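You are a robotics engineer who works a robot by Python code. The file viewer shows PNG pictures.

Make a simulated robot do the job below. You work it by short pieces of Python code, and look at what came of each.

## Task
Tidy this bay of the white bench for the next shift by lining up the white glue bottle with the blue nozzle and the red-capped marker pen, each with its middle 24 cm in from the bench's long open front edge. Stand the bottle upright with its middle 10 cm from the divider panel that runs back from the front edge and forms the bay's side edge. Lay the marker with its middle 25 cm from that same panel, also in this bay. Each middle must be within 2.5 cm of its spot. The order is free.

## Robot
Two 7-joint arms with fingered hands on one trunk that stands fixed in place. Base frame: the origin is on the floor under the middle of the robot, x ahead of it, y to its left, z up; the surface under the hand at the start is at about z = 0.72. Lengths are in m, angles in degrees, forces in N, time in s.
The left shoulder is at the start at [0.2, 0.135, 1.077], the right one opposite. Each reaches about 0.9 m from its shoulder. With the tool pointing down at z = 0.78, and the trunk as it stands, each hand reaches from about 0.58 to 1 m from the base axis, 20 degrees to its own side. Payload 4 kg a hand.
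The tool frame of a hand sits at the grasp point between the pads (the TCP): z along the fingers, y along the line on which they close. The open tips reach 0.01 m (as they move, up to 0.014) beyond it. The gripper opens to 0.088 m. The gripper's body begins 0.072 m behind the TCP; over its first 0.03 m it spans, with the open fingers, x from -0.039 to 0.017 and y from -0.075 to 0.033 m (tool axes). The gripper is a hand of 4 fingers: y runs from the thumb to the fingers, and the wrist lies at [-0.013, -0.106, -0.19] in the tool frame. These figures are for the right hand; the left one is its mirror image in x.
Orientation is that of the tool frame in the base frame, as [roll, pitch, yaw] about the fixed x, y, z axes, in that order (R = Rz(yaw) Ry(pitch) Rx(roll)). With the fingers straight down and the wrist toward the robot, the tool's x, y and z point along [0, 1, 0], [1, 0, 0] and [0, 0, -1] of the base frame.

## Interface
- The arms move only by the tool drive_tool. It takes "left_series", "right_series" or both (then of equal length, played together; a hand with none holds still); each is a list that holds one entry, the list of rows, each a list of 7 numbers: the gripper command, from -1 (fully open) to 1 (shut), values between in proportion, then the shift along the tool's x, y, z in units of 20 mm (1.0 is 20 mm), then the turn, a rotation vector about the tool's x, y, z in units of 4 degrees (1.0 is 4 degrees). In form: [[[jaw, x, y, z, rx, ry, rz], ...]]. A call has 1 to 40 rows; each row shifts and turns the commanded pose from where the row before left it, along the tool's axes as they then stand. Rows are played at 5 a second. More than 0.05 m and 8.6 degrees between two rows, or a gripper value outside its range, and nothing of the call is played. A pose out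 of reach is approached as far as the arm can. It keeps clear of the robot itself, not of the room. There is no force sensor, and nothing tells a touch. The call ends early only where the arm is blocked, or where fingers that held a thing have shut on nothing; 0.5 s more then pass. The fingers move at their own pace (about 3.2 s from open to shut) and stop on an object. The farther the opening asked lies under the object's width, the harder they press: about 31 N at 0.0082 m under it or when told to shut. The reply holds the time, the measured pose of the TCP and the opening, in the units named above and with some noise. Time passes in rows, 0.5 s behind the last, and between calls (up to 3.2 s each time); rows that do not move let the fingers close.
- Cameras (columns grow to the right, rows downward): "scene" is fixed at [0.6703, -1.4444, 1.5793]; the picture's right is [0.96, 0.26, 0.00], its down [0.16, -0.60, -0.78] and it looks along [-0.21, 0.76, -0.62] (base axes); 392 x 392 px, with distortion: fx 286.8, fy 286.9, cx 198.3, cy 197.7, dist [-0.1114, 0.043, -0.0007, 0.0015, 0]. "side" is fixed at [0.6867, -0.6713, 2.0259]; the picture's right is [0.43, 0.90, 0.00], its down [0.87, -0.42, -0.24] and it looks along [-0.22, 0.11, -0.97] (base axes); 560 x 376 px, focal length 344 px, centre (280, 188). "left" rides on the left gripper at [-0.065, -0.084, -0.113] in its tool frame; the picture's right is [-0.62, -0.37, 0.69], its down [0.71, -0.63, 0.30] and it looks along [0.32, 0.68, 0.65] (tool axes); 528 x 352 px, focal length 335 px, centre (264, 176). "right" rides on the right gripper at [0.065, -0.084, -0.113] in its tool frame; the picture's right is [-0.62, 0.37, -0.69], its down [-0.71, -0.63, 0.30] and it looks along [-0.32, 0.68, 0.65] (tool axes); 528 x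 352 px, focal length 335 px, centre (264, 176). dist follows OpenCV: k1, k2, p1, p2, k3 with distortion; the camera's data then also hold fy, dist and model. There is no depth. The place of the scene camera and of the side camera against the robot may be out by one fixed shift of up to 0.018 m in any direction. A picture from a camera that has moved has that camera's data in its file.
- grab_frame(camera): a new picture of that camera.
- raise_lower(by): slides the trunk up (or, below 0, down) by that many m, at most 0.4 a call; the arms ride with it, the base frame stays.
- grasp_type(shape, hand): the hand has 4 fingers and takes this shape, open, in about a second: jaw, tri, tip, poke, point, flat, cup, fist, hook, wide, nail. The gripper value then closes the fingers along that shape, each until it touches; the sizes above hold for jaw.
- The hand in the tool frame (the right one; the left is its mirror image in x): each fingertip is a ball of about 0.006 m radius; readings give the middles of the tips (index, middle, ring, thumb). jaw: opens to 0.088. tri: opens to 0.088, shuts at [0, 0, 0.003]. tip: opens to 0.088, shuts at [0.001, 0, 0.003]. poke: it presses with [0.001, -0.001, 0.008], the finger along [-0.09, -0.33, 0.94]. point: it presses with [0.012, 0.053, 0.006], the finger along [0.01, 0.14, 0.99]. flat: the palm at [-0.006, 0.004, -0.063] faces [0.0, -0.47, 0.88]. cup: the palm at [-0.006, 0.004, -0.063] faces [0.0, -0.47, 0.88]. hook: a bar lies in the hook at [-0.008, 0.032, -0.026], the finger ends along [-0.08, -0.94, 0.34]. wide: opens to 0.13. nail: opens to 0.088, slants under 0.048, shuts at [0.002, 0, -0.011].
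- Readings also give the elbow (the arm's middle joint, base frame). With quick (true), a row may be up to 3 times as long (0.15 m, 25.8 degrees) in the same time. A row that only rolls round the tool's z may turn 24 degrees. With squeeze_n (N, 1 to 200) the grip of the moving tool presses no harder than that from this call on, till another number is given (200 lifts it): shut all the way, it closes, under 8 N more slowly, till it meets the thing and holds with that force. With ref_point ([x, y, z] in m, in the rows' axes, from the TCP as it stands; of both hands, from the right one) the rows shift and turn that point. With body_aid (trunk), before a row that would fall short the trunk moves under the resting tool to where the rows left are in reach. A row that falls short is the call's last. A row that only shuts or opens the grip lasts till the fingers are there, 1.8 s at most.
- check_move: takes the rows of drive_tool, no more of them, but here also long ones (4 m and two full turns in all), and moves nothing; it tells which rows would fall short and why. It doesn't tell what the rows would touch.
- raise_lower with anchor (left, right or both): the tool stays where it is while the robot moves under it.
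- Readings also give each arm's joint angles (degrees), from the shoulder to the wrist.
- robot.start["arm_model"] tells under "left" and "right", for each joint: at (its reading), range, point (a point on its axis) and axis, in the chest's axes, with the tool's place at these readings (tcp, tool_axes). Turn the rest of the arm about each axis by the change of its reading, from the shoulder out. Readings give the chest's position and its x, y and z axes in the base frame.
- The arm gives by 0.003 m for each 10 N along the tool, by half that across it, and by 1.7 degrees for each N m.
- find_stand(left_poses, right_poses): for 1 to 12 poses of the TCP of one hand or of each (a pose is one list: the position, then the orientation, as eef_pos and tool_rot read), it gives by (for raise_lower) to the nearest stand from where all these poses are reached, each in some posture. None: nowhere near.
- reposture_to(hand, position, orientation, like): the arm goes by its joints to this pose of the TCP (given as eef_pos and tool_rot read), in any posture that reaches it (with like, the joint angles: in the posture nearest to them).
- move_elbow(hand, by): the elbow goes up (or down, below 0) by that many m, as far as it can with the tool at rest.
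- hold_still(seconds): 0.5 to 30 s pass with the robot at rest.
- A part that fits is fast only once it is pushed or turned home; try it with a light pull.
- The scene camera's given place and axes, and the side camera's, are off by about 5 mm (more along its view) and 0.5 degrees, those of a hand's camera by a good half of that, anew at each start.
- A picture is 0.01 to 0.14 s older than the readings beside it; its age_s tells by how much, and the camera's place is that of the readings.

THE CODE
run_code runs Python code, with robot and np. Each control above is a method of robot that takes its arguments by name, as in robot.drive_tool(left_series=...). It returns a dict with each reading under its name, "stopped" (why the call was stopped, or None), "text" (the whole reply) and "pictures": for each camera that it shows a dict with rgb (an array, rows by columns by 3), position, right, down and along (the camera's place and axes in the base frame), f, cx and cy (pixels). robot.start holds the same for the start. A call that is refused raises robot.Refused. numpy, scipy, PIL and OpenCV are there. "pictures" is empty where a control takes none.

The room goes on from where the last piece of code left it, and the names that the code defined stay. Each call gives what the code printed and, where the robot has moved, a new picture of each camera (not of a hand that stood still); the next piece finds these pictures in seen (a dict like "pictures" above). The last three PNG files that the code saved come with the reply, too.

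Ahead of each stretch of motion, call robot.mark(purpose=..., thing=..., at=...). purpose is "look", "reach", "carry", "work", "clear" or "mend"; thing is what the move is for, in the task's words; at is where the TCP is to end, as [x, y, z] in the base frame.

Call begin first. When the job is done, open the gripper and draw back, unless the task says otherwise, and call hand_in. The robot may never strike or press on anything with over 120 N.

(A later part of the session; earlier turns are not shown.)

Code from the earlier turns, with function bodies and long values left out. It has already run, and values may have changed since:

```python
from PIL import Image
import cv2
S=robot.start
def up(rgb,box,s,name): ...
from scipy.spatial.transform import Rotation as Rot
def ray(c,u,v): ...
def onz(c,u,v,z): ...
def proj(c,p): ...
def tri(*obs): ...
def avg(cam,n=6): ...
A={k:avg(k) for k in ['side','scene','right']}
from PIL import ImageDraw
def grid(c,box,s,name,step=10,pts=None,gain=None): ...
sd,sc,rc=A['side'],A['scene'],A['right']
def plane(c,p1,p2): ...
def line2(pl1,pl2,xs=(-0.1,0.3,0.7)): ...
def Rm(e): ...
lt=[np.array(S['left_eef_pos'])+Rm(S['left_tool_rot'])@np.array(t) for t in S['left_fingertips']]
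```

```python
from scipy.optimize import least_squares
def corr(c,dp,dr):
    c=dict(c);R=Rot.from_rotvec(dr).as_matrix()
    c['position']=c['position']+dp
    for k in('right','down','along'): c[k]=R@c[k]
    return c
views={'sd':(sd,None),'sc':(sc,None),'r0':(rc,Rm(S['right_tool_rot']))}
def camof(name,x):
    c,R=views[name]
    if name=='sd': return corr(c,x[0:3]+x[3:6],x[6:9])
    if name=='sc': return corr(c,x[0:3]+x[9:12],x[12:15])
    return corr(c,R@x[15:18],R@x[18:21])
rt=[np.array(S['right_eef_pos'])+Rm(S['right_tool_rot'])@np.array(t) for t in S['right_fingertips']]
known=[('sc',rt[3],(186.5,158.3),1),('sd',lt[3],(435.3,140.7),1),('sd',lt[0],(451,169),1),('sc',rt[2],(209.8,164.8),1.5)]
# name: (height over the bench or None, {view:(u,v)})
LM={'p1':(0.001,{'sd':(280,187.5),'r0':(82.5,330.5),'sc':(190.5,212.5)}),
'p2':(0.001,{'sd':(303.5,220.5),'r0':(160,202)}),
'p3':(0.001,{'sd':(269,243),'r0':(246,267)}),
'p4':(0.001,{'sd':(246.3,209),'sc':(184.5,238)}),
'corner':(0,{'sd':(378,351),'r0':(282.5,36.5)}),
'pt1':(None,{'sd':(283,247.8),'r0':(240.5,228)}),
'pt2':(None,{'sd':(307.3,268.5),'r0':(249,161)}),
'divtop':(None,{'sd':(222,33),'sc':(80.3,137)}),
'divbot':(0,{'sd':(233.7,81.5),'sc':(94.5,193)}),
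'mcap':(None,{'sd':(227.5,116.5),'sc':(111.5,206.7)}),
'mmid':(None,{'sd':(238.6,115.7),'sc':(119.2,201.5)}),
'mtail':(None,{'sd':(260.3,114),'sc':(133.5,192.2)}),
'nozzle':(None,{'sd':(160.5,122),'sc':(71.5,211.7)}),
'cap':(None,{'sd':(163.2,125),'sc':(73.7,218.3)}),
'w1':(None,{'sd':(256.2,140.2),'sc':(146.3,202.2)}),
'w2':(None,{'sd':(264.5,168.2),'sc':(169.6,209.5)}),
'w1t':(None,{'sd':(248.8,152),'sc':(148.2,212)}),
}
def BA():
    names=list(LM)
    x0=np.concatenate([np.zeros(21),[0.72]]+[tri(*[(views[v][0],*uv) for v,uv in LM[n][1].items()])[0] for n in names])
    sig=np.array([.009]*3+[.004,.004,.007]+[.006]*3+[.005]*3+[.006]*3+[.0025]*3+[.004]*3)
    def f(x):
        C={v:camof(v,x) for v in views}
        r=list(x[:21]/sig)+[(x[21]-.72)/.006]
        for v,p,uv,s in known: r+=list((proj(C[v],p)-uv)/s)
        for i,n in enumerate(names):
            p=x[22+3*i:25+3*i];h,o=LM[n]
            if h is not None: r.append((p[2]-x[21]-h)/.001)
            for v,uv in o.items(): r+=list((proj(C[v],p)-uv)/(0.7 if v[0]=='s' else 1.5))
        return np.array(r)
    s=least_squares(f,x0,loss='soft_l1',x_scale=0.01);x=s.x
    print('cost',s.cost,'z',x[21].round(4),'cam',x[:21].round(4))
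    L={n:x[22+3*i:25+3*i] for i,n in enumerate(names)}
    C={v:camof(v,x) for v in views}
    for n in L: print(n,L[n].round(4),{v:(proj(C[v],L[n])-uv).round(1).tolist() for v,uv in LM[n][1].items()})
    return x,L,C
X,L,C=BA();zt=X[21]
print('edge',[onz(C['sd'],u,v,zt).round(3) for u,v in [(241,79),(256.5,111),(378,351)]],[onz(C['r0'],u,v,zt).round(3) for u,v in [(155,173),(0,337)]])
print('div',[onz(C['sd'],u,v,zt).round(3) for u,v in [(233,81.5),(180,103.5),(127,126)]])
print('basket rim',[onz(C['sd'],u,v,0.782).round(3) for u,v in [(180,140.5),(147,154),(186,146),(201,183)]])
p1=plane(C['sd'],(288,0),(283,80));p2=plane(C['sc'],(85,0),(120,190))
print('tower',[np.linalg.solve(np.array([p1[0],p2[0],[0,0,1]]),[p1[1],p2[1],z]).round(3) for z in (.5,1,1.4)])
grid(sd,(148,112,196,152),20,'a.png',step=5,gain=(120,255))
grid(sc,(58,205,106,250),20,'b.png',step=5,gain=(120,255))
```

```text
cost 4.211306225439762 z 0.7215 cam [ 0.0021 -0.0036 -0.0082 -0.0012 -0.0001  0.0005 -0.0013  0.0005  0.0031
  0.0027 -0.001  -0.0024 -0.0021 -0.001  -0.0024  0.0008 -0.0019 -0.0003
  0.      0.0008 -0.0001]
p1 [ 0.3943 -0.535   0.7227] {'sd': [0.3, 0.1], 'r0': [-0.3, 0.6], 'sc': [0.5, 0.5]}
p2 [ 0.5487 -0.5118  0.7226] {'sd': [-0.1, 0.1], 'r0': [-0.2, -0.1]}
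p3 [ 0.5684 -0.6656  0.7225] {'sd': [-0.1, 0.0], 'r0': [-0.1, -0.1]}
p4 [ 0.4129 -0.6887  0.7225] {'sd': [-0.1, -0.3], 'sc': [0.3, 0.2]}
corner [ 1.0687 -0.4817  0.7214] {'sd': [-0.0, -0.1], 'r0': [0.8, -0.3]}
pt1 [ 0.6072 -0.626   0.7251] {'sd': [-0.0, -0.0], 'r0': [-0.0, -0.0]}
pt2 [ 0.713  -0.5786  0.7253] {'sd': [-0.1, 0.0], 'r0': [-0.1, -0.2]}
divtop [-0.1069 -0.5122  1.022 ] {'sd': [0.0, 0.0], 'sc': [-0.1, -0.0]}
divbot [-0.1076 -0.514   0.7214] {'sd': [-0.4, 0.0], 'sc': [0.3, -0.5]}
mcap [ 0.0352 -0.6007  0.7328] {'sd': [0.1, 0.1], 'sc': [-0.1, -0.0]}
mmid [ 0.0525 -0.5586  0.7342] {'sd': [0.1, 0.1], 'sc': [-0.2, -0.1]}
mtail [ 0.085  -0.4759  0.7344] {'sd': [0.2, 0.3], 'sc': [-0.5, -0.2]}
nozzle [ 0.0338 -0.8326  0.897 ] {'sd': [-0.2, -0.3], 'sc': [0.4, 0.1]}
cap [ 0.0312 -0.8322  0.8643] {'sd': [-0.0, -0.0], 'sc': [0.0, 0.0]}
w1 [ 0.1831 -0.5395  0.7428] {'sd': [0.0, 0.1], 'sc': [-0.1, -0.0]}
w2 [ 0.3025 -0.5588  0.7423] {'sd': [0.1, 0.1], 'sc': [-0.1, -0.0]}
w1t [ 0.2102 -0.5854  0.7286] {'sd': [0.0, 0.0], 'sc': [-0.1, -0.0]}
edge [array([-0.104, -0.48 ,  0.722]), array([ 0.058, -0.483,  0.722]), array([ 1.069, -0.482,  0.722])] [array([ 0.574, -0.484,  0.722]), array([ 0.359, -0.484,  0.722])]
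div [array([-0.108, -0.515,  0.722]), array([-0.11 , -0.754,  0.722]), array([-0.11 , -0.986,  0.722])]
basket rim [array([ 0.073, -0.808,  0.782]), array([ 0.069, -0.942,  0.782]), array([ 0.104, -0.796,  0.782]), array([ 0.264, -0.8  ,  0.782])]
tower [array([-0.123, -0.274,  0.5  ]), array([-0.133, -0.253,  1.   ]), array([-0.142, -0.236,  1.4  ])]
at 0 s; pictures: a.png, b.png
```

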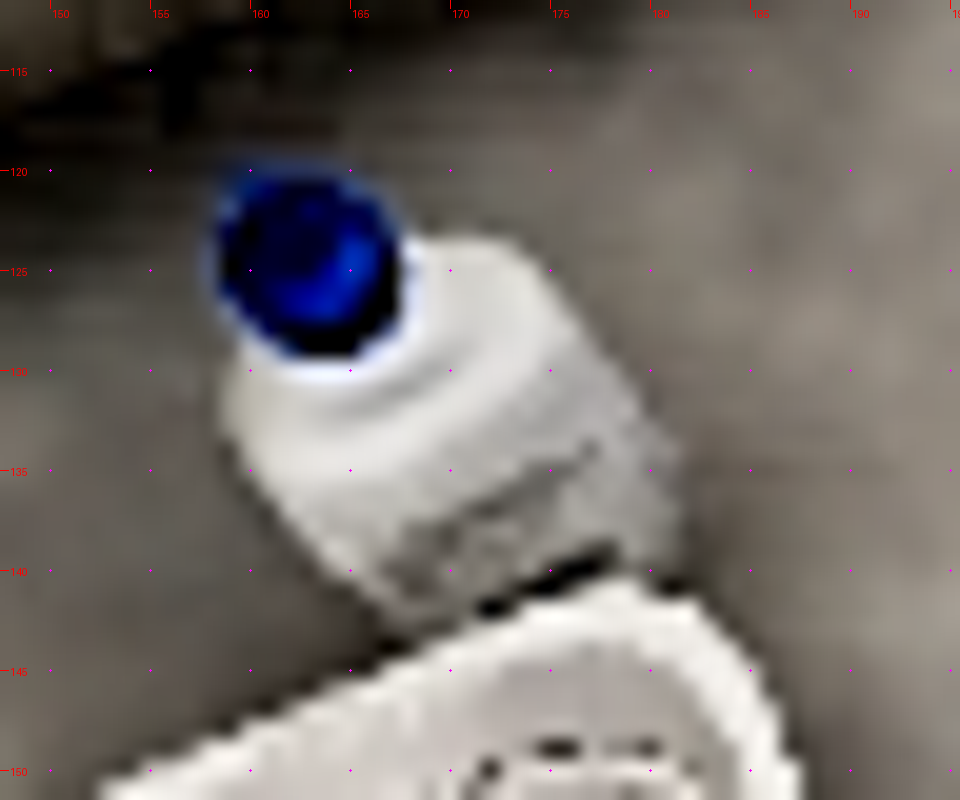

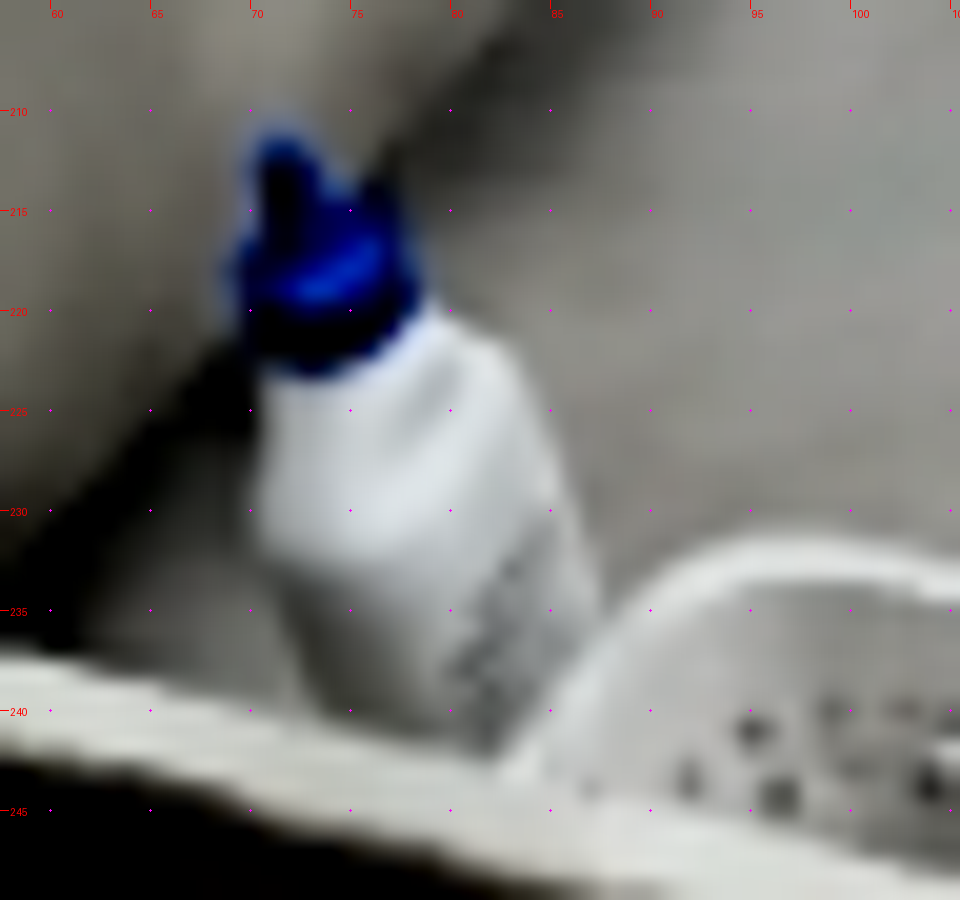

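```python
from scipy.spatial.transform import Slerp, RotationSpline
from scipy.interpolate import CubicSpline, PchipInterpolator
def Rd(yaw,tilt=0,roll=0):
    # fingers down; tilt>0 lifts the index side (tool x) up
    return Rm([180,0,yaw])@Rot.from_euler('y',tilt,degrees=True).as_matrix()@Rot.from_euler('x',roll,degrees=True).as_matrix()
def eul(R): return Rot.from_matrix(R).as_euler('xyz',degrees=True)
print(Rd(-90,45).round(2))
def torows(p,R,poses):
    rows=[]
    for q,Q,g in poses:
        rows.append([float(g)]+list(map(float,R.T@(np.array(q)-p)/.02))+list(map(float,np.degrees(Rot.from_matrix(R.T@Q).as_rotvec())/4)))
        p,R=np.array(q),Q
    return rows
cur=dict(p=np.array(S['right_eef_pos']),R=Rm(S['right_tool_rot']),g=-1)
AM=S['arm_model']['right']
def fk(q,ch=S['chest position']):
    T=np.eye(4);pts=[]
    for i in range(7):
        a=np.array(AM['axis'][i]);p=np.array(AM['point'][i])
        pts.append(T[:3,:3]@p+T[:3,3]+ch)
        R=Rot.from_rotvec(a/np.linalg.norm(a)*np.radians(q[i]-AM['at'][i])).as_matrix()
        M=np.eye(4);M[:3,:3]=R;M[:3,3]=p-R@p;T=T@M
    return T[:3,:3]@AM['tcp']+T[:3,3]+ch,T[:3,:3]@np.array(AM['tool_axes']).T,np.array(pts)
lo,hi=np.array(AM['range']).T
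def ik(p,R,q0):
    def f(q):
        a,B,_=fk(q);return np.concatenate([(a-p)*1000,Rot.from_matrix(B.T@R).as_rotvec()*300,(q-q0)*0.02])
    s=least_squares(f,np.clip(q0,lo+1,hi-1),bounds=(lo,hi));return s.x,np.abs(s.fun[:6]).max()
W=[((0.25,-0.52,0.92),Rd(80),-1),((0.06,-0.538,0.82),Rd(68),0),((0.06,-0.538,0.733),Rd(68),0),((0.08,-0.6,0.8),Rd(45),0),((0.14,-0.723,0.735),Rd(0),0),((0.12,-0.72,0.85),Rd(-30,10),0),((0.032,-0.75,0.88),Rd(-90,45),0),((0.032,-0.832,0.81),Rd(-90,45),0),((-0.01,-0.723,0.81),Rd(-90,45),0),((0.0,-0.62,0.9),Rd(-90,45),0)]
q=np.array(S['right_joint angles'])
for p,R,g in W:
    q,e=ik(np.array(p),R,q);pts=fk(q)[2];print(q.round(0),round(e,2),'elbow',pts[3].round(3),'wrist',pts[5].round(3))
print(robot.check_move(right_series=[torows(cur['p'],cur['R'],W)])['text'])
```

```text
[[ 0.   -1.    0.  ]
 [-0.71 -0.   -0.71]
 [ 0.71  0.   -0.71]]
[  92.   29.   -8.  124.   63.   47. -142.] 0.0 elbow [ 0.19  -0.34   1.377] wrist [ 0.143 -0.514  1.11 ]
[ 113.   49.  -13.  110.   64.   53. -155.] 0.0 elbow [ 0.079 -0.404  1.288] wrist [-0.043 -0.51   1.01 ]
[ 115.   61.  -10.  105.   70.   49. -163.] 0.0 elbow [ 0.052 -0.434  1.221] wrist [-0.043 -0.51   0.923]
[ 111.   51.   -8.  109.   84.   41. -147.] 0.0 elbow [ 0.086 -0.417  1.276] wrist [-0.004 -0.534  0.99 ]
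[  86.   65.  -18.   96.  139.   23. -135.] 0.01 elbow [ 0.216 -0.476  1.2  ] wrist [ 0.127 -0.617  0.925]
[  85.   49.  -18.  104.  153.   10. -121.] 0.0 elbow [ 0.217 -0.429  1.29 ] wrist [ 0.134 -0.606  1.035]
[ 59.  70. -57. 103. 164.  12. -38.] 0.02 elbow [ 0.355 -0.447  1.181] wrist [ 0.138 -0.607  1.005]
[ 67.  82. -52.  78. 164.   0. -34.] 0.0 elbow [ 0.312 -0.479  1.106] wrist [ 0.138 -0.689  0.935]
[ 61.  84. -60. 104. 164.  23. -28.] 0.0 elbow [ 0.349 -0.466  1.098] wrist [ 0.096 -0.58   0.935]
[ 52.  72. -68. 130. 159.  36. -33.] 0.0 elbow [ 0.386 -0.431  1.177] wrist [ 0.106 -0.477  1.025]
every row is in reach
right fingertips at the last pose, as now bent (base frame): [[-0.05, -0.624, 0.901], [-0.051, -0.615, 0.891], [-0.051, -0.603, 0.883], [0.049, -0.62, 0.899]]
at 0 s; pictures: scene, side
```

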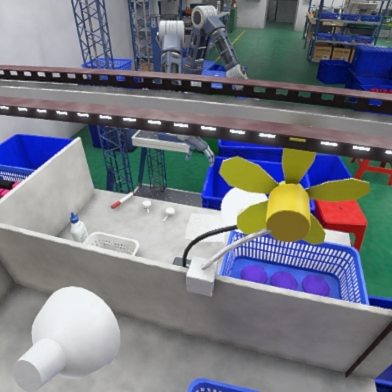

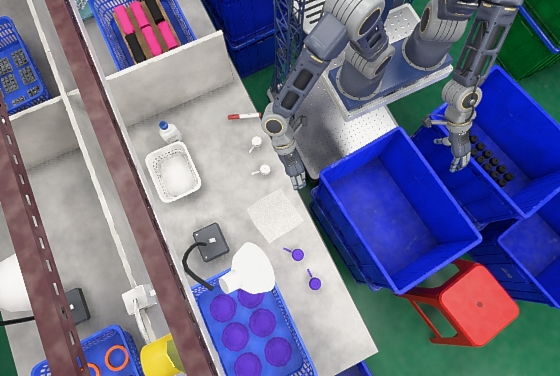

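```python
def gw(w): return 1-2*w/0.088
def path(W,vmax=0.04,wmax=7,nmin=3,ramp=0.3):
    Ps=np.array([cur['p']]+[np.array(w[0],float) for w in W]);Rs=Rot.from_matrix([cur['R']]+[w[1] for w in W]);G=[cur['g']]+[w[2] for w in W]
    seg=[max(np.linalg.norm(Ps[i+1]-Ps[i])/vmax,np.degrees((Rs[i].inv()*Rs[i+1]).magnitude())/wmax,1e-3) for i in range(len(W))]
    t=np.concatenate([[0],np.cumsum(seg)]);t/=t[-1]
    fp=PchipInterpolator(t,Ps);fr=Slerp(t,Rs)
    u=np.linspace(0,1,1001);v=np.minimum(1,np.minimum(u,1-u)/ramp+0.05);s=np.cumsum(v);s=(s-s[0])/(s[-1]-s[0])
    for n in range(nmin,80):
        ss=np.clip(np.interp(np.arange(1,n+1)/n,u,s),0,1)
        poses=[(fp(a),fr(a).as_matrix(),float(np.interp(a,t,G))) for a in ss]
        r=np.array(torows(cur['p'],cur['R'],poses))
        if np.linalg.norm(r[:,1:4],axis=1).max()*.02<=vmax and np.linalg.norm(r[:,4:],axis=1).max()*4<=wmax: break
    return poses
def show(r):
    print('stopped',r['stopped'],'t',r['t'])
    for k in ('right_eef_pos','right_tool_rot','right_width','right_fingertips','right_joint angles','right_elbow','chest position'): print(' ',k,r[k])
def play(poses):
    global last
    r=robot.drive_tool(right_series=[torows(cur['p'],cur['R'],poses)]);last=r
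    cur.update(p=np.array(poses[-1][0]),R=poses[-1][1],g=poses[-1][2]);show(r)
    e=np.array(r['right_eef_pos'])-cur['p'];a=np.degrees(Rot.from_matrix(cur['R'].T@Rm(r['right_tool_rot'])).magnitude())
    print('  err',e.round(4),round(a,2))
    if r['stopped'] or np.linalg.norm(e)>0.004: print(r['text'])
    return r
def chk(poses): print(robot.check_move(right_series=[torows(cur['p'],cur['R'],poses)])['text'])
ps=path([((0.14,-0.530,0.88),Rd(72),gw(0.055)),((0.061,-0.536,0.80),Rd(68),gw(0.045))])
print(len(ps));chk(ps)
robot.mark(purpose='reach',thing='red-capped marker pen',at=[0.061,-0.536,0.734])
r=play(ps)
```

```text
15
every row is in reach
right fingertips at the last pose, as now bent (base frame): [[0.107, -0.549, 0.798], [0.103, -0.562, 0.797], [0.098, -0.575, 0.8], [0.014, -0.516, 0.798]]
stopped None t 4.0
  right_eef_pos [0.0603, -0.5372, 0.801]
  right_tool_rot [-180.0, -0.2, 68.3]
  right_width 0.0442
  right_fingertips [[0.005, 0.0277, 0.0025], [-0.0089, 0.0279, 0.003], [-0.0236, 0.0286, 0.0001], [0.0001, -0.0294, 0.0015]]
  right_joint angles [112.0, 51.5, -14.0, 109.5, 66.6, 53.2, -157.3]
  right_elbow [0.0762, -0.4151, 1.2717]
  chest position [0.2016, -0.0011, 1.0772]
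  err [-0.0007 -0.0012  0.001 ] 0.36
at 4 s; pictures: scene, right, side
```

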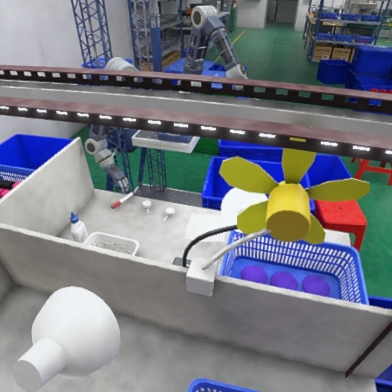

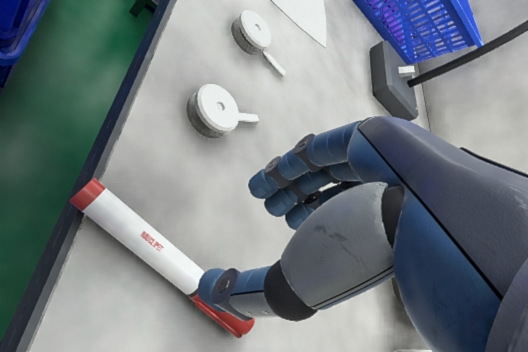

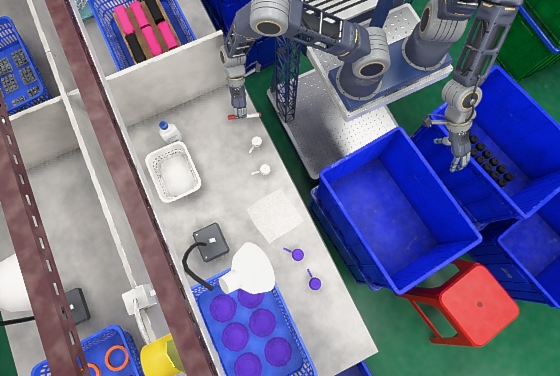

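```python
def avg(cam,n=6):
    Lr=[robot.grab_frame(camera=cam)['pictures'][cam] for i in range(n)]
    c=dict(Lr[-1]); c['rgb']=np.mean([l['rgb'].astype(float) for l in Lr],0)
    for k in('position','right','down','along'): c[k]=np.mean([l[k] for l in Lr],0)
    return c
r1=avg('right');views['r1']=(r1,cur['R']);c1=camof('r1',X)
grid(c1,(40,150,300,352),4,'a.png',step=10,pts=[L[n] for n in('mcap','mmid','mtail')]+[np.array(last['right_eef_pos'])+Rm(last['right_tool_rot'])@np.array(t) for t in last['right_fingertips']])
grid(c1,(100,0,360,170),4,'b.png',step=10,pts=[L[n] for n in('w1','w2','w1t','p4')])
```

```text
at 4 s; pictures: a.png, b.png
```

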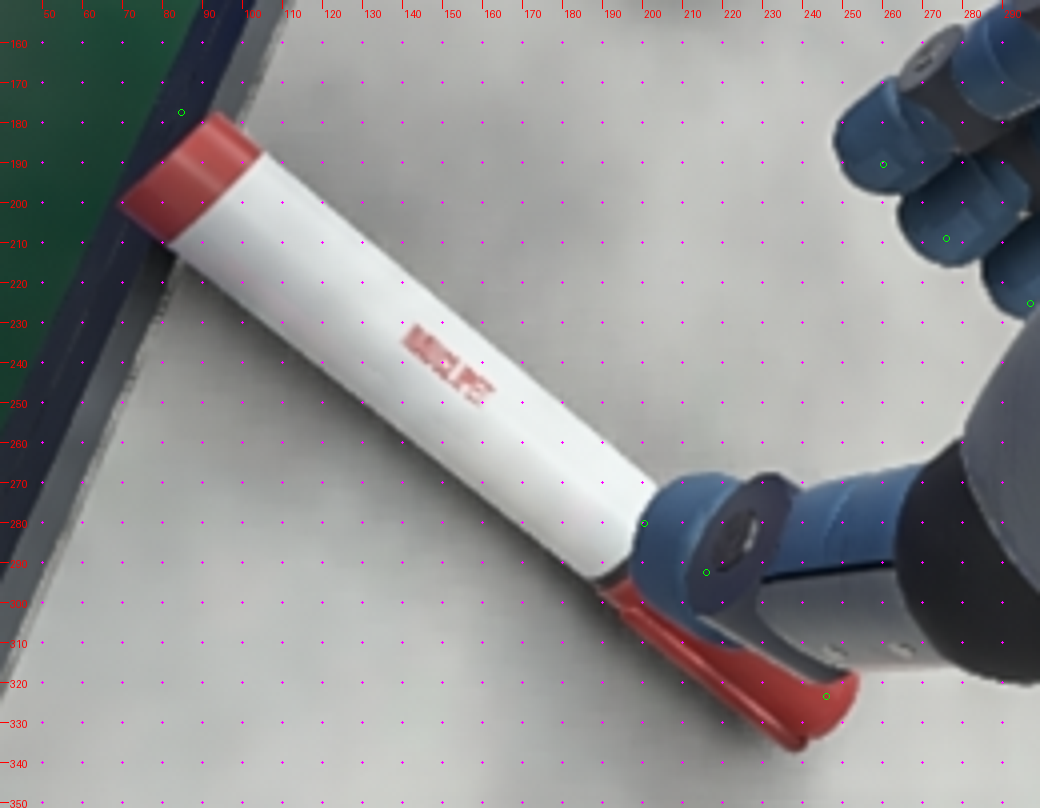

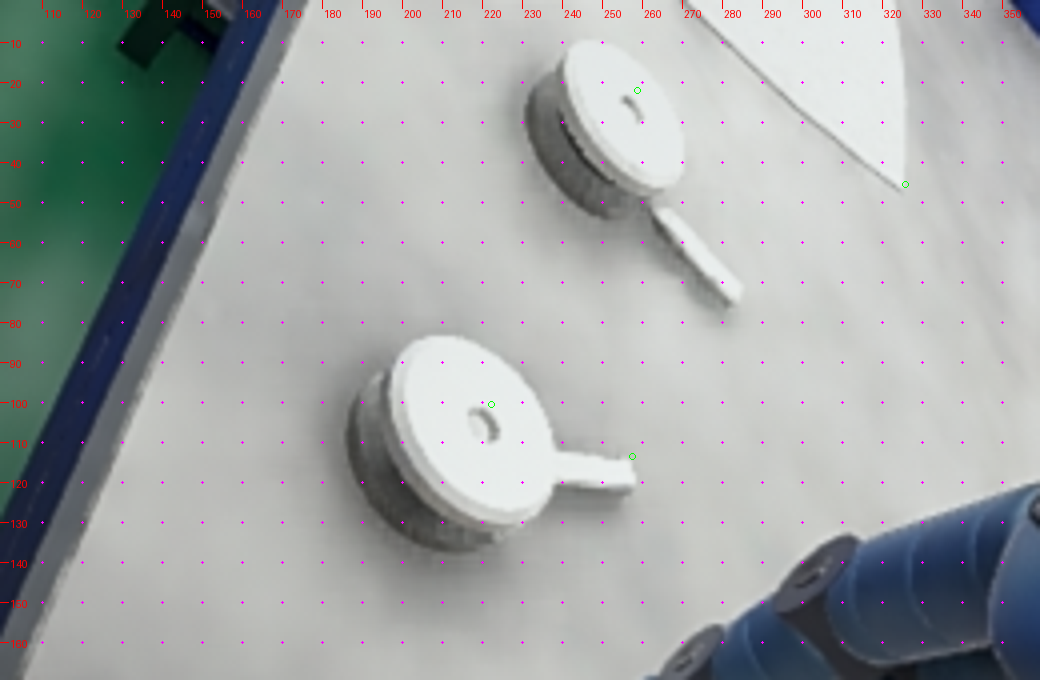

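```python
for n,uv in dict(w1=(220.3,105.5),w2=(257.3,26.5),w1t=(258,118),p4=(325.5,46.5),mtail=(81,188.5),mmid=(198,284.5),mcap=(245,324)).items(): LM[n][1]['r1']=uv
ft=[np.array(last['right_eef_pos'])+Rm(last['right_tool_rot'])@np.array(t) for t in last['right_fingertips']]
X,L,C=BA();zt=X[21]
print('edge',[onz(C['sd'],u,v,zt).round(3) for u,v in [(241,79),(256.5,111),(378,351)]],[onz(C['r0'],u,v,zt).round(3) for u,v in [(155,173),(0,337)]],[onz(C['r1'],u,v,zt).round(3) for u,v in [(177,0),(112.5,150),(40,322)]])
print('div',[onz(C['sd'],u,v,zt).round(3) for u,v in [(233,81.5),(180,103.5),(127,126)]])
c1=C['r1']
for z in (0.728,0.731):
    a=onz(c1,81,188.5,z);b=onz(c1,245,324,z);print(a,b,(a+b)/2,np.linalg.norm(a-b),np.degrees(np.arctan2(*(a-b)[[1,0]])))
o,d1=ray(c1,105,187.5);_,d2=ray(c1,81.5,211);print('dia',np.arccos(d1@d2)*np.linalg.norm(onz(c1,93,199,0.73)-o))
```

```text
cost 5.397522471352669 z 0.72 cam [ 0.003  -0.0049 -0.0065 -0.0011  0.0001  0.0007 -0.0009  0.0006  0.0046
  0.0029 -0.0015 -0.0022 -0.0035 -0.0021 -0.0007  0.0014 -0.0023 -0.001
  0.0007  0.0003  0.    ]
p1 [ 0.394  -0.5354  0.7212] {'sd': [0.4, 0.0], 'r0': [-0.1, 0.7], 'sc': [0.6, 0.3]}
p2 [ 0.5491 -0.5119  0.7211] {'sd': [0.0, 0.1], 'r0': [-0.2, 0.1]}
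p3 [ 0.569  -0.6665  0.7211] {'sd': [-0.1, 0.0], 'r0': [-0.1, -0.1]}
p4 [ 0.4134 -0.6898  0.7211] {'sd': [-0.0, -0.2], 'sc': [0.4, 0.1], 'r1': [-0.0, 0.3]}
corner [ 1.0704 -0.4814  0.7199] {'sd': [0.0, -0.1], 'r0': [0.6, -0.2]}
pt1 [ 0.6078 -0.6266  0.7239] {'sd': [0.0, 0.0], 'r0': [0.0, 0.0]}
pt2 [ 0.7138 -0.5789  0.7243] {'sd': [-0.1, 0.0], 'r0': [-0.1, -0.1]}
divtop [-0.1091 -0.5135  1.0202] {'sd': [0.1, 0.1], 'sc': [-0.1, -0.1]}
divbot [-0.1092 -0.5157  0.7199] {'sd': [-0.4, 0.0], 'sc': [0.3, -0.7]}
mcap [ 0.0348 -0.6019  0.7304] {'sd': [0.2, 0.3], 'sc': [0.1, -0.1], 'r1': [0.1, 0.3]}
mmid [ 0.0505 -0.5594  0.7306] {'sd': [0.2, 0.1], 'sc': [-0.2, -0.0], 'r1': [0.0, 0.0]}
mtail [ 0.0809 -0.4765  0.7291] {'sd': [0.1, 0.1], 'sc': [-0.9, 0.1], 'r1': [-0.1, -0.2]}
nozzle [ 0.0328 -0.8348  0.8955] {'sd': [-0.2, -0.3], 'sc': [0.4, 0.1]}
cap [ 0.0302 -0.8345  0.8626] {'sd': [-0.0, -0.0], 'sc': [0.0, 0.0]}
w1 [ 0.1814 -0.5403  0.7393] {'sd': [0.0, 0.0], 'sc': [-0.1, 0.1], 'r1': [-0.0, -0.1]}
w2 [ 0.3014 -0.5597  0.7388] {'sd': [0.0, 0.0], 'sc': [-0.2, 0.1], 'r1': [-0.0, -0.2]}
w1t [ 0.2088 -0.5877  0.7264] {'sd': [-0.3, 0.0], 'sc': [-0.3, 0.1], 'r1': [-0.3, -0.5]}
edge [array([-0.106, -0.481,  0.72 ]), array([ 0.057, -0.484,  0.72 ]), array([ 1.071, -0.481,  0.72 ])] [array([ 0.575, -0.484,  0.72 ]), array([ 0.358, -0.484,  0.72 ])] [array([ 0.276, -0.486,  0.72 ]), array([ 0.115, -0.485,  0.72 ]), array([ 0.016, -0.486,  0.72 ])]
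div [array([-0.11 , -0.517,  0.72 ]), array([-0.111, -0.757,  0.72 ]), array([-0.11 , -0.989,  0.72 ])]
[ 0.08121597 -0.47679316  0.728     ] [ 0.03532269 -0.60374021  0.728     ] [ 0.05826933 -0.54026668  0.728     ] 0.13498795271163885 70.1243120602924
[ 0.08001298 -0.4762836   0.731     ] [ 0.03485166 -0.60120597  0.731     ] [ 0.05743232 -0.53874478  0.731     ] 0.1328350154206146 70.1243120602924
dia 0.016705164506300475
at 4 s; pictures: none, as the robot has not moved
```

```python
robot.mark(purpose='reach',thing='red-capped marker pen',at=[0.059,-0.538,0.7315])
ps=path([((0.0593,-0.5375,0.7312),Rd(70),gw(0.036))],vmax=0.02)
ps+= [(ps[-1][0],ps[-1][1],1.0)]
def play(poses,**kw):
    global last
    r=robot.drive_tool(right_series=[torows(cur['p'],cur['R'],poses)],**kw);last=r
    cur.update(p=np.array(poses[-1][0]),R=poses[-1][1],g=poses[-1][2]);show(r)
    e=np.array(r['right_eef_pos'])-cur['p'];a=np.degrees(Rot.from_matrix(cur['R'].T@Rm(r['right_tool_rot'])).magnitude())
    print('  err',e.round(4),round(a,2))
    if r['stopped'] or np.linalg.norm(e)>0.004: print(r['text'])
    return r
r=play(ps,squeeze_n=10)
```

```text
stopped None t 7.1
  right_eef_pos [0.0596, -0.5381, 0.7299]
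  right_tool_rot [-180.0, 0.2, 69.8]
  right_width 0.0093
  right_fingertips [[0.0059, 0.0086, 0.0043], [-0.0084, 0.0087, 0.0027], [-0.0226, 0.0073, 0.0007], [0.0003, -0.015, 0.0025]]
  right_joint angles [114.4, 61.6, -11.1, 104.4, 69.8, 50.3, -163.6]
  right_elbow [0.0545, -0.435, 1.2185]
  chest position [0.2016, -0.0011, 1.0772]
  err [ 0.0003 -0.0006 -0.0013] 0.28
at 7 s; pictures: scene, right, side
```

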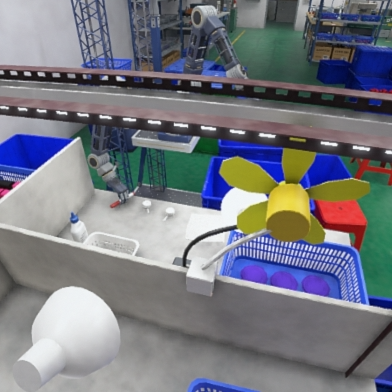

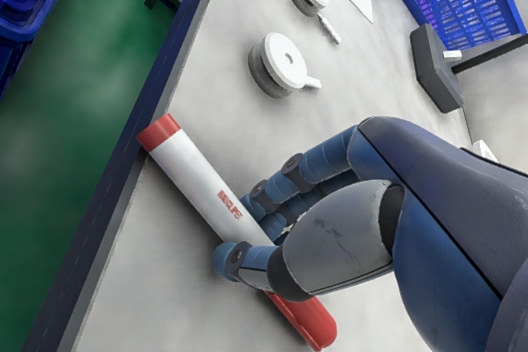

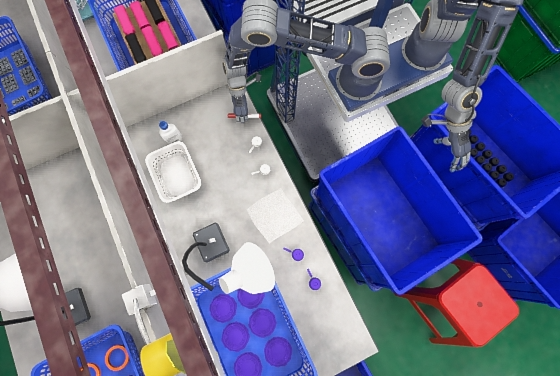

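```python
r2=avg('right');views['r2']=(r2,cur['R']);c2=camof('r2',X)
g=robot.grab_frame(camera='right');print(g.keys(),g['text'])
grid(c2,(110,90,390,352),4,'a.png',step=10,pts=[L[n] for n in('mcap','mmid','mtail')]+[np.array(last['right_eef_pos'])+Rm(last['right_tool_rot'])@np.array(t) for t in last['right_fingertips']])
s2=avg('scene');cc=dict(C['sc']);cc['rgb']=s2['rgb'];grid(cc,(85,160,160,225),12,'b.png',pts=[L[n] for n in('mcap','mmid','mtail')])
```

```text
dict_keys(['stopped', 'text', 'taken', 'pictures']) taken
at 7 s; pictures: a.png, b.png
```

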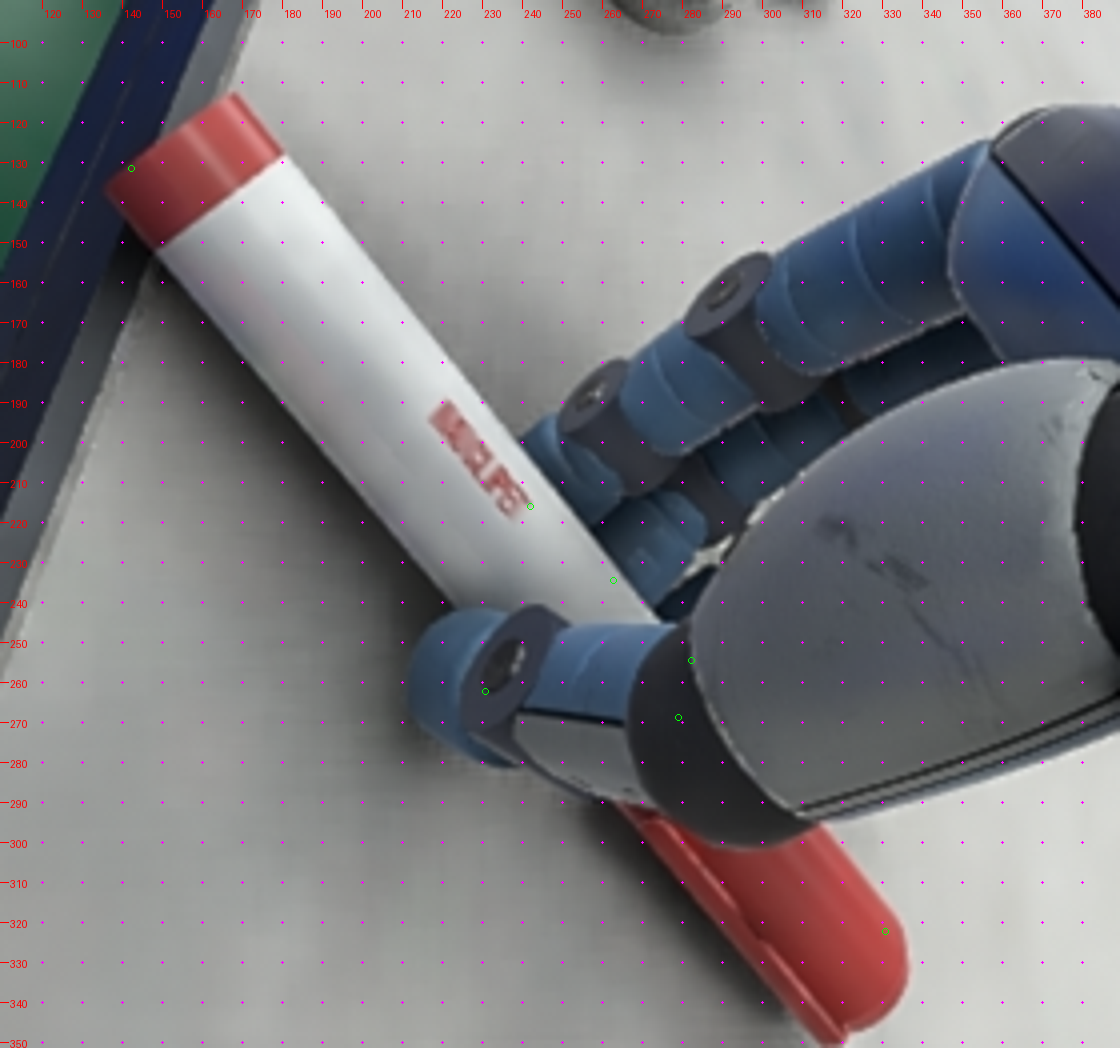

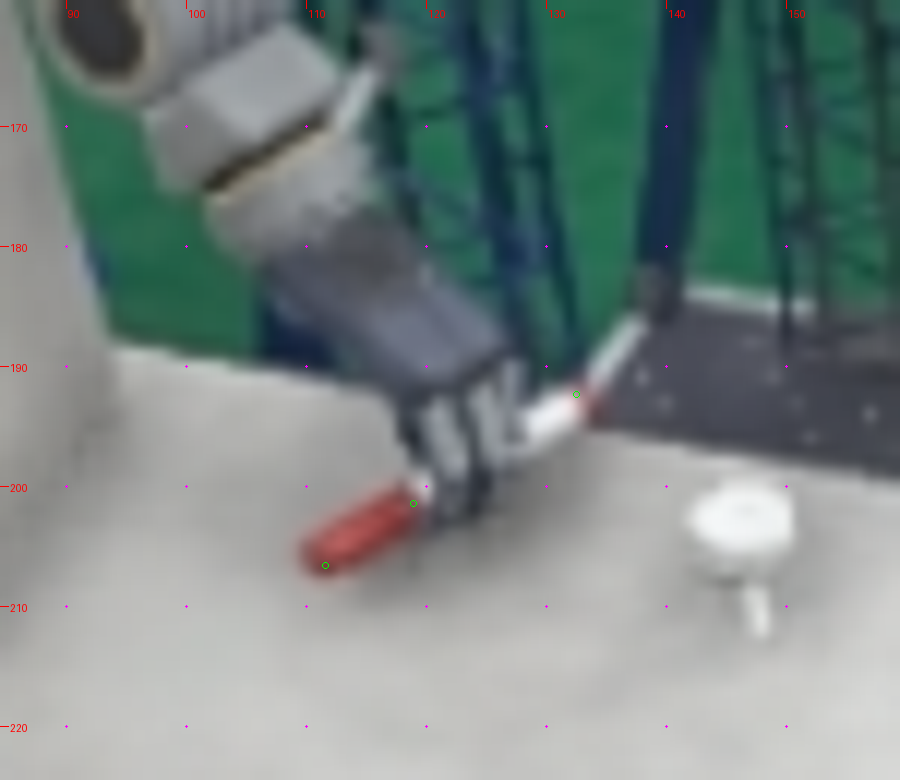

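```python
T=(0.139,-0.726,0.7315)
ps=path([((0.062,-0.545,0.775),Rd(68),1),((0.10,-0.635,0.795),Rd(36),1),((0.137,-0.721,0.770),Rd(6),1),(T,Rd(4),1)],vmax=0.028,wmax=7.5)
print(len(ps));chk(ps)
robot.mark(purpose='carry',thing='red-capped marker pen',at=list(T))
r=play(ps)
```

```text
17
every row is in reach
right fingertips at the last pose, as now bent (base frame): [[0.144, -0.734, 0.728], [0.13, -0.735, 0.729], [0.116, -0.735, 0.731], [0.138, -0.71, 0.729]]
stopped None t 11.0
  right_eef_pos [0.1392, -0.726, 0.7323]
  right_tool_rot [179.8, -0.2, 4.0]
  right_width 0.0001
  right_fingertips [[0.0057, 0.0018, 0.0027], [-0.0086, 0.0023, 0.0032], [-0.0225, 0.0021, -0.0001], [-0.001, -0.0044, 0.0025]]
  right_joint angles [90.8, 64.2, -12.1, 94.9, 136.8, 22.3, -140.3]
  right_elbow [0.1871, -0.4774, 1.2011]
  chest position [0.2, -0.0005, 1.0773]
  err [0.0002 0.     0.0008] 0.28
at 11 s; pictures: scene, right, side
```

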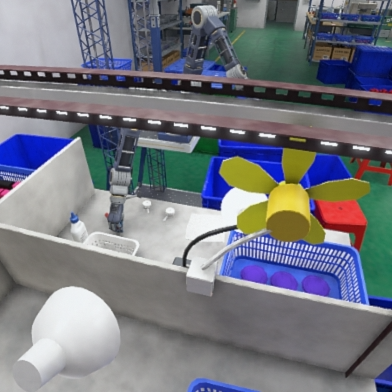

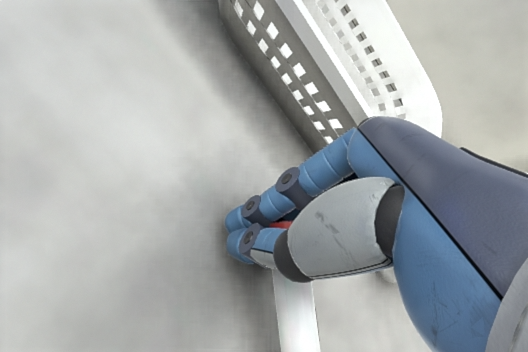

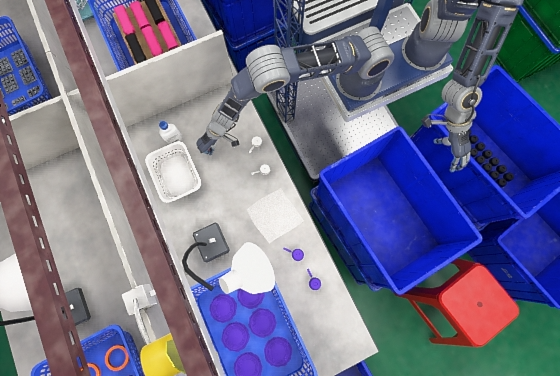

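```python
print(last['text'])
def fixed(k,n=6):
    c=dict(C['sd' if k=='side' else 'sc']);c['rgb']=avg(k,n)['rgb'];return c
r3=avg('right');views['r3']=(r3,cur['R']);c3=camof('r3',X)
s3=fixed('scene');d3=fixed('side')
grid(c3,(190,150,420,352),4,'a.png')
grid(s3,(80,175,160,250),12,'b.png',step=5)
grid(d3,(175,100,265,180),12,'c.png',step=5)
```

```text
t: 11.0
left_eef_pos: [0.5822, -0.0619, 1.0108]
left_tool_rot: [-180.0, 0.0, 90.0]
left_width: 0.0876
left_shape: jaw
left_fingertips: [[-0.0047, 0.0481, 0.0026], [0.0095, 0.0499, 0.0024], [0.0228, 0.0503, 0.0006], [-0.0001, -0.0499, 0.0015]]
left_joint angles: [-31.7, 10.4, 2.2, 130.4, -70.9, 21.1, 97.6]
left_elbow: [0.2848, 0.0824, 1.4274]
right_eef_pos: [0.1392, -0.726, 0.7323]
right_tool_rot: [179.8, -0.2, 4.0]
right_width: 0.0001
right_shape: jaw
right_fingertips: [[0.0057, 0.0018, 0.0027], [-0.0086, 0.0023, 0.0032], [-0.0225, 0.0021, -0.0001], [-0.001, -0.0044, 0.0025]]
right_joint angles: [90.8, 64.2, -12.1, 94.9, 136.8, 22.3, -140.3]
right_elbow: [0.1871, -0.4774, 1.2011]
right joints allow a turn about the tool's z of: [140.0, -110.0]
trunk travel left (down, up): [-0.532, 0.238]
chest position: [0.2, -0.0005, 1.0773]
chest axes: [[1.0, 0.0, -0.001], [0.0, 1.0, 0.0007], [0.001, -0.0007, 1.0]]
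at 11 s; pictures: a.png, b.png, c.png
```

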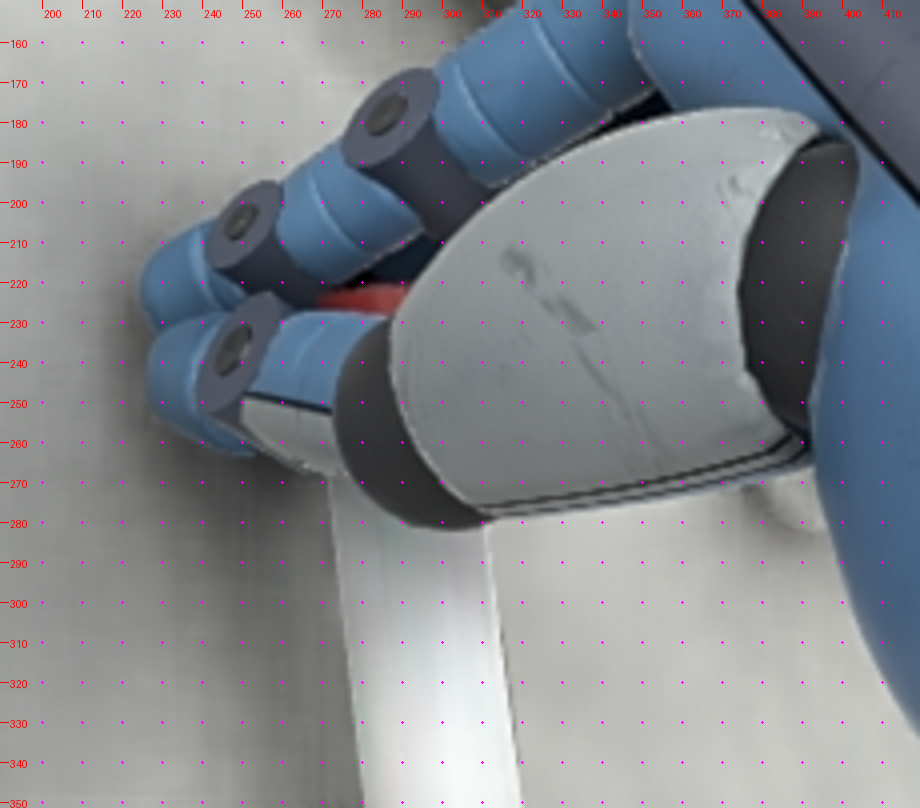

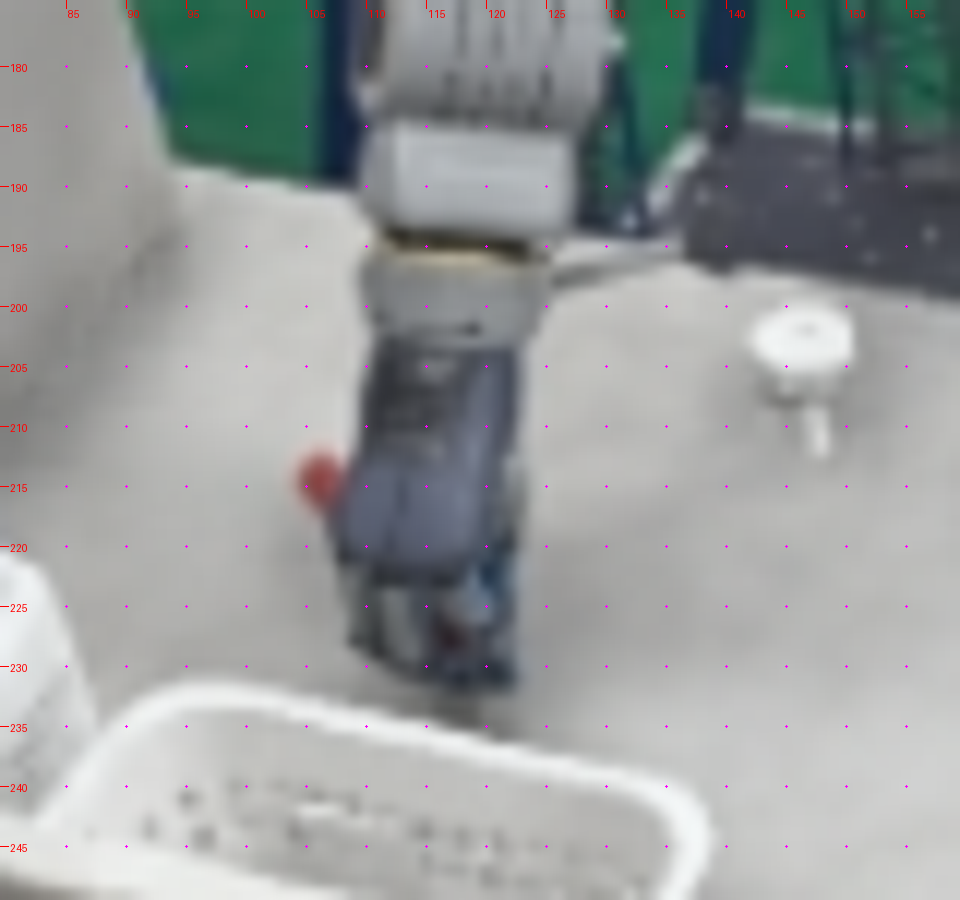

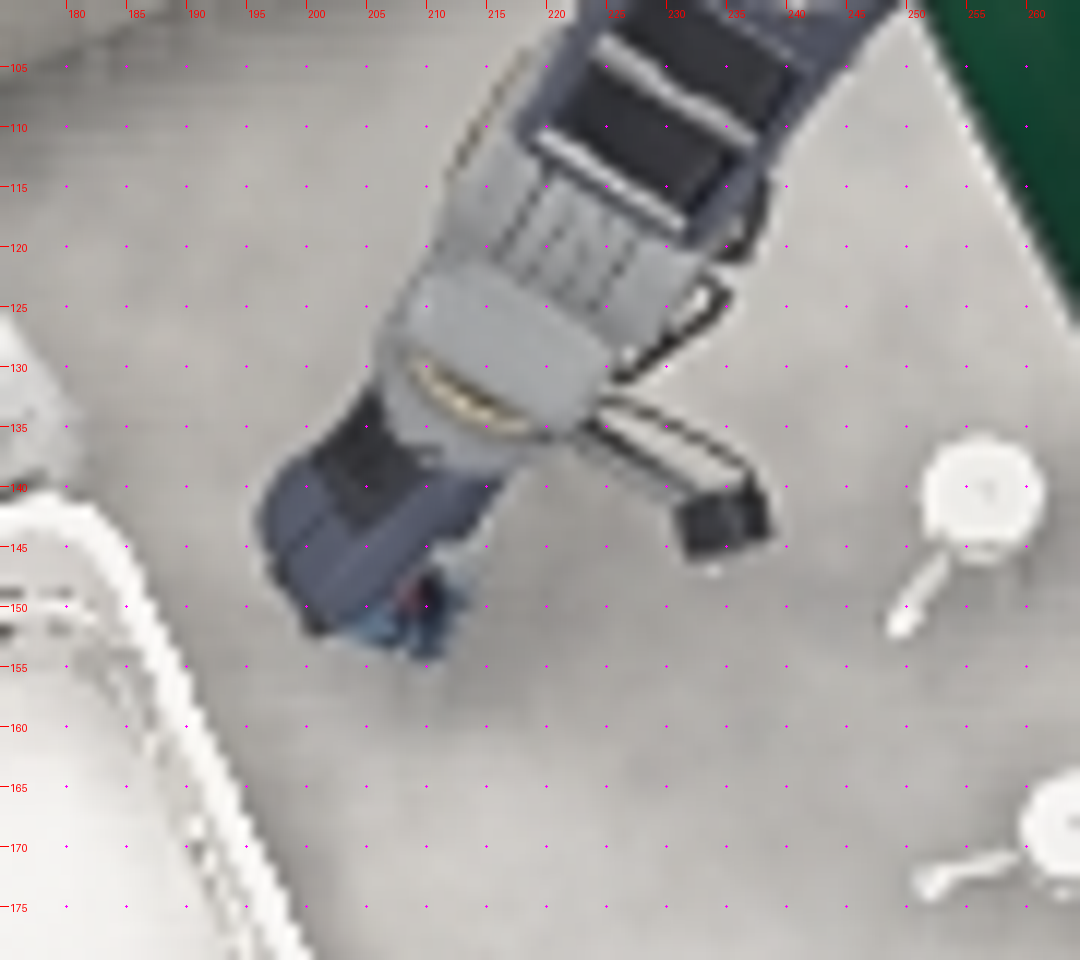

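```python
print('tail',tri((d3,208.5,149.5),(s3,117.3,227.5),(c3,287,224)))
n1,_=plane(c3,(272,270),(280,350));n2,_=plane(c3,(310.5,282),(319.5,350))
ax=np.cross(n1,n2);ax/=np.linalg.norm(ax);print('axis by edges',ax)
o=c3['position']
def f(x):
    a,b=x[:3],x[3:]
    r=[(np.linalg.norm(a-b)-0.134)/.001]
    for s in (0.15,0.45):
        p=a+(b-a)*s
        r+=[(abs(n1@(p-o))-0.00835)/.0002,(abs(n2@(p-o))-0.00835)/.0002]
    r+=list((proj(c3,a)-(287,225))/3)+list((proj(s3,b)-(105.5,213.8))/.7)+list((proj(d3,a)-(208.7,149.8))/1.5)
    return r
s=least_squares(f,[0.125,-0.72,0.74,0.03,-0.65,0.73],x_scale=0.01);print(s.x.round(4),s.fun.round(1));a,b=s.x[:3],s.x[3:]
print('mid',(a+b)/2,'tool',cur['R'].T@(a-cur['p']),cur['R'].T@(b-cur['p']))
print('cap end if on bench',onz(s3,105.5,213.8,0.73))
```

```text
tail (array([ 0.1375, -0.7304,  0.7486]), [0.0043, 0.0028, 0.0024])
axis by edges [-0.69295904  0.7204043  -0.02872998]
[ 0.1364 -0.7325  0.7484  0.0322 -0.6506  0.7286] [ 0.  -0.9 -0.9  1.   1.  -0.6  0.1  0.6 -0.2 -1.3 -0.3]
mid [ 0.08428128 -0.69159035  0.73847785] tool [-0.00307688  0.00634846 -0.01690026] [-0.1012934  -0.08263408  0.00294456]
cap end if on bench [ 0.03199121 -0.65339075  0.73      ]
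at 11 s; pictures: none, as the robot has not moved
```

```python
robot.mark(purpose='mend',thing='red-capped marker pen',at=[0.087,-0.694,0.768])
ps0=[(cur['p'].copy(),cur['R'],gw(0.014)),(cur['p'].copy(),cur['R'],gw(0.038))]
cur['g']=gw(0.038)
ps=ps0+path([((0.135,-0.724,0.758),Rd(0),gw(0.038)),((0.087,-0.694,0.768),Rd(-38),gw(0.038))],vmax=0.02,wmax=7.5)
print(len(ps))
r=play(ps)
```

```text
11
stopped None t 14.5
  right_eef_pos [0.0853, -0.6929, 0.7672]
  right_tool_rot [-179.7, 0.0, -37.9]
  right_width 0.0379
  right_fingertips [[0.0051, 0.0247, 0.0037], [-0.0088, 0.0252, 0.0033], [-0.023, 0.0252, -0.0001], [0.0001, -0.0263, 0.0021]]
  right_joint angles [72.1, 63.6, -34.2, 102.2, 152.9, 10.3, -105.6]
  right_elbow [0.2832, -0.4623, 1.209]
  chest position [0.2017, -0.0016, 1.0769]
  err [-0.0017  0.0011 -0.0008] 0.32
at 15 s; pictures: scene, right, side
```

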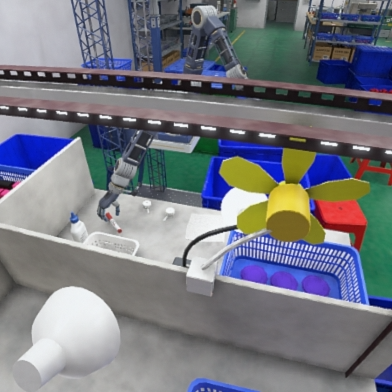

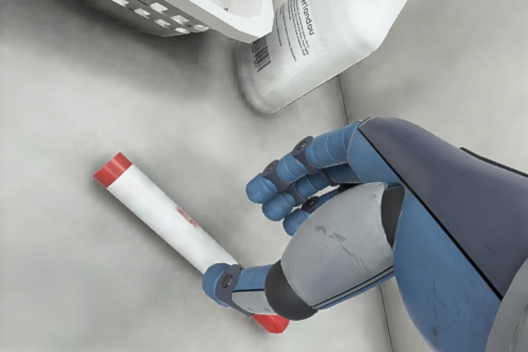

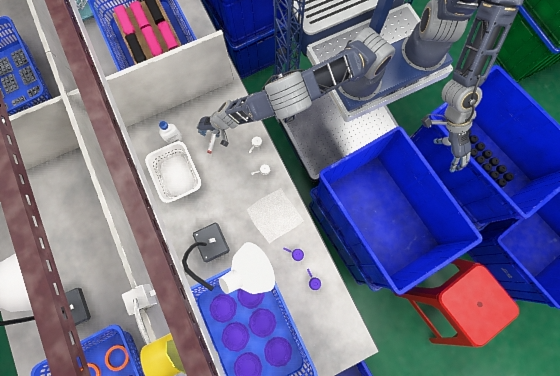

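```python
r4=avg('right');views['r4']=(r4,cur['R']);c4=camof('r4',X)
grid(c4,(70,130,340,352),4,'a.png')
grid(c4,(190,0,430,140),5,'b.png')
z=0.729
a=onz(c4,106.5,163.5,z);b=onz(c4,283,326,z+.001);print(a,b,(a+b)/2,np.linalg.norm(a-b),np.degrees(np.arctan2(*(a-b)[[1,0]])))
print('div',[onz(c4,u,v,zt).round(4) for u,v in [(339,77),(348,120),(380,287),(392,350)]])
print('bottle base',[onz(c4,u,v,zt).round(4) for u,v in [(237,48),(236,70),(243,95),(256,110),(268,114)]])
```

```text
[ 0.13868575 -0.73360262  0.729     ] [ 0.02954393 -0.65006486  0.73      ] [ 0.08411484 -0.69183374  0.7295    ] 0.13744633426236025 -37.43064503273726
div [array([-0.1174, -0.9028,  0.72  ]), array([-0.1189, -0.8457,  0.72  ]), array([-0.1177, -0.6669,  0.72  ]), array([-0.1172, -0.6137,  0.72  ])]
bottle base [array([ 0.0413, -0.86  ,  0.72  ]), array([ 0.0441, -0.837 ,  0.72  ]), array([ 0.0387, -0.8162,  0.72  ]), array([ 0.0259, -0.8073,  0.72  ]), array([ 0.0124, -0.8083,  0.72  ])]
at 15 s; pictures: a.png, b.png
```

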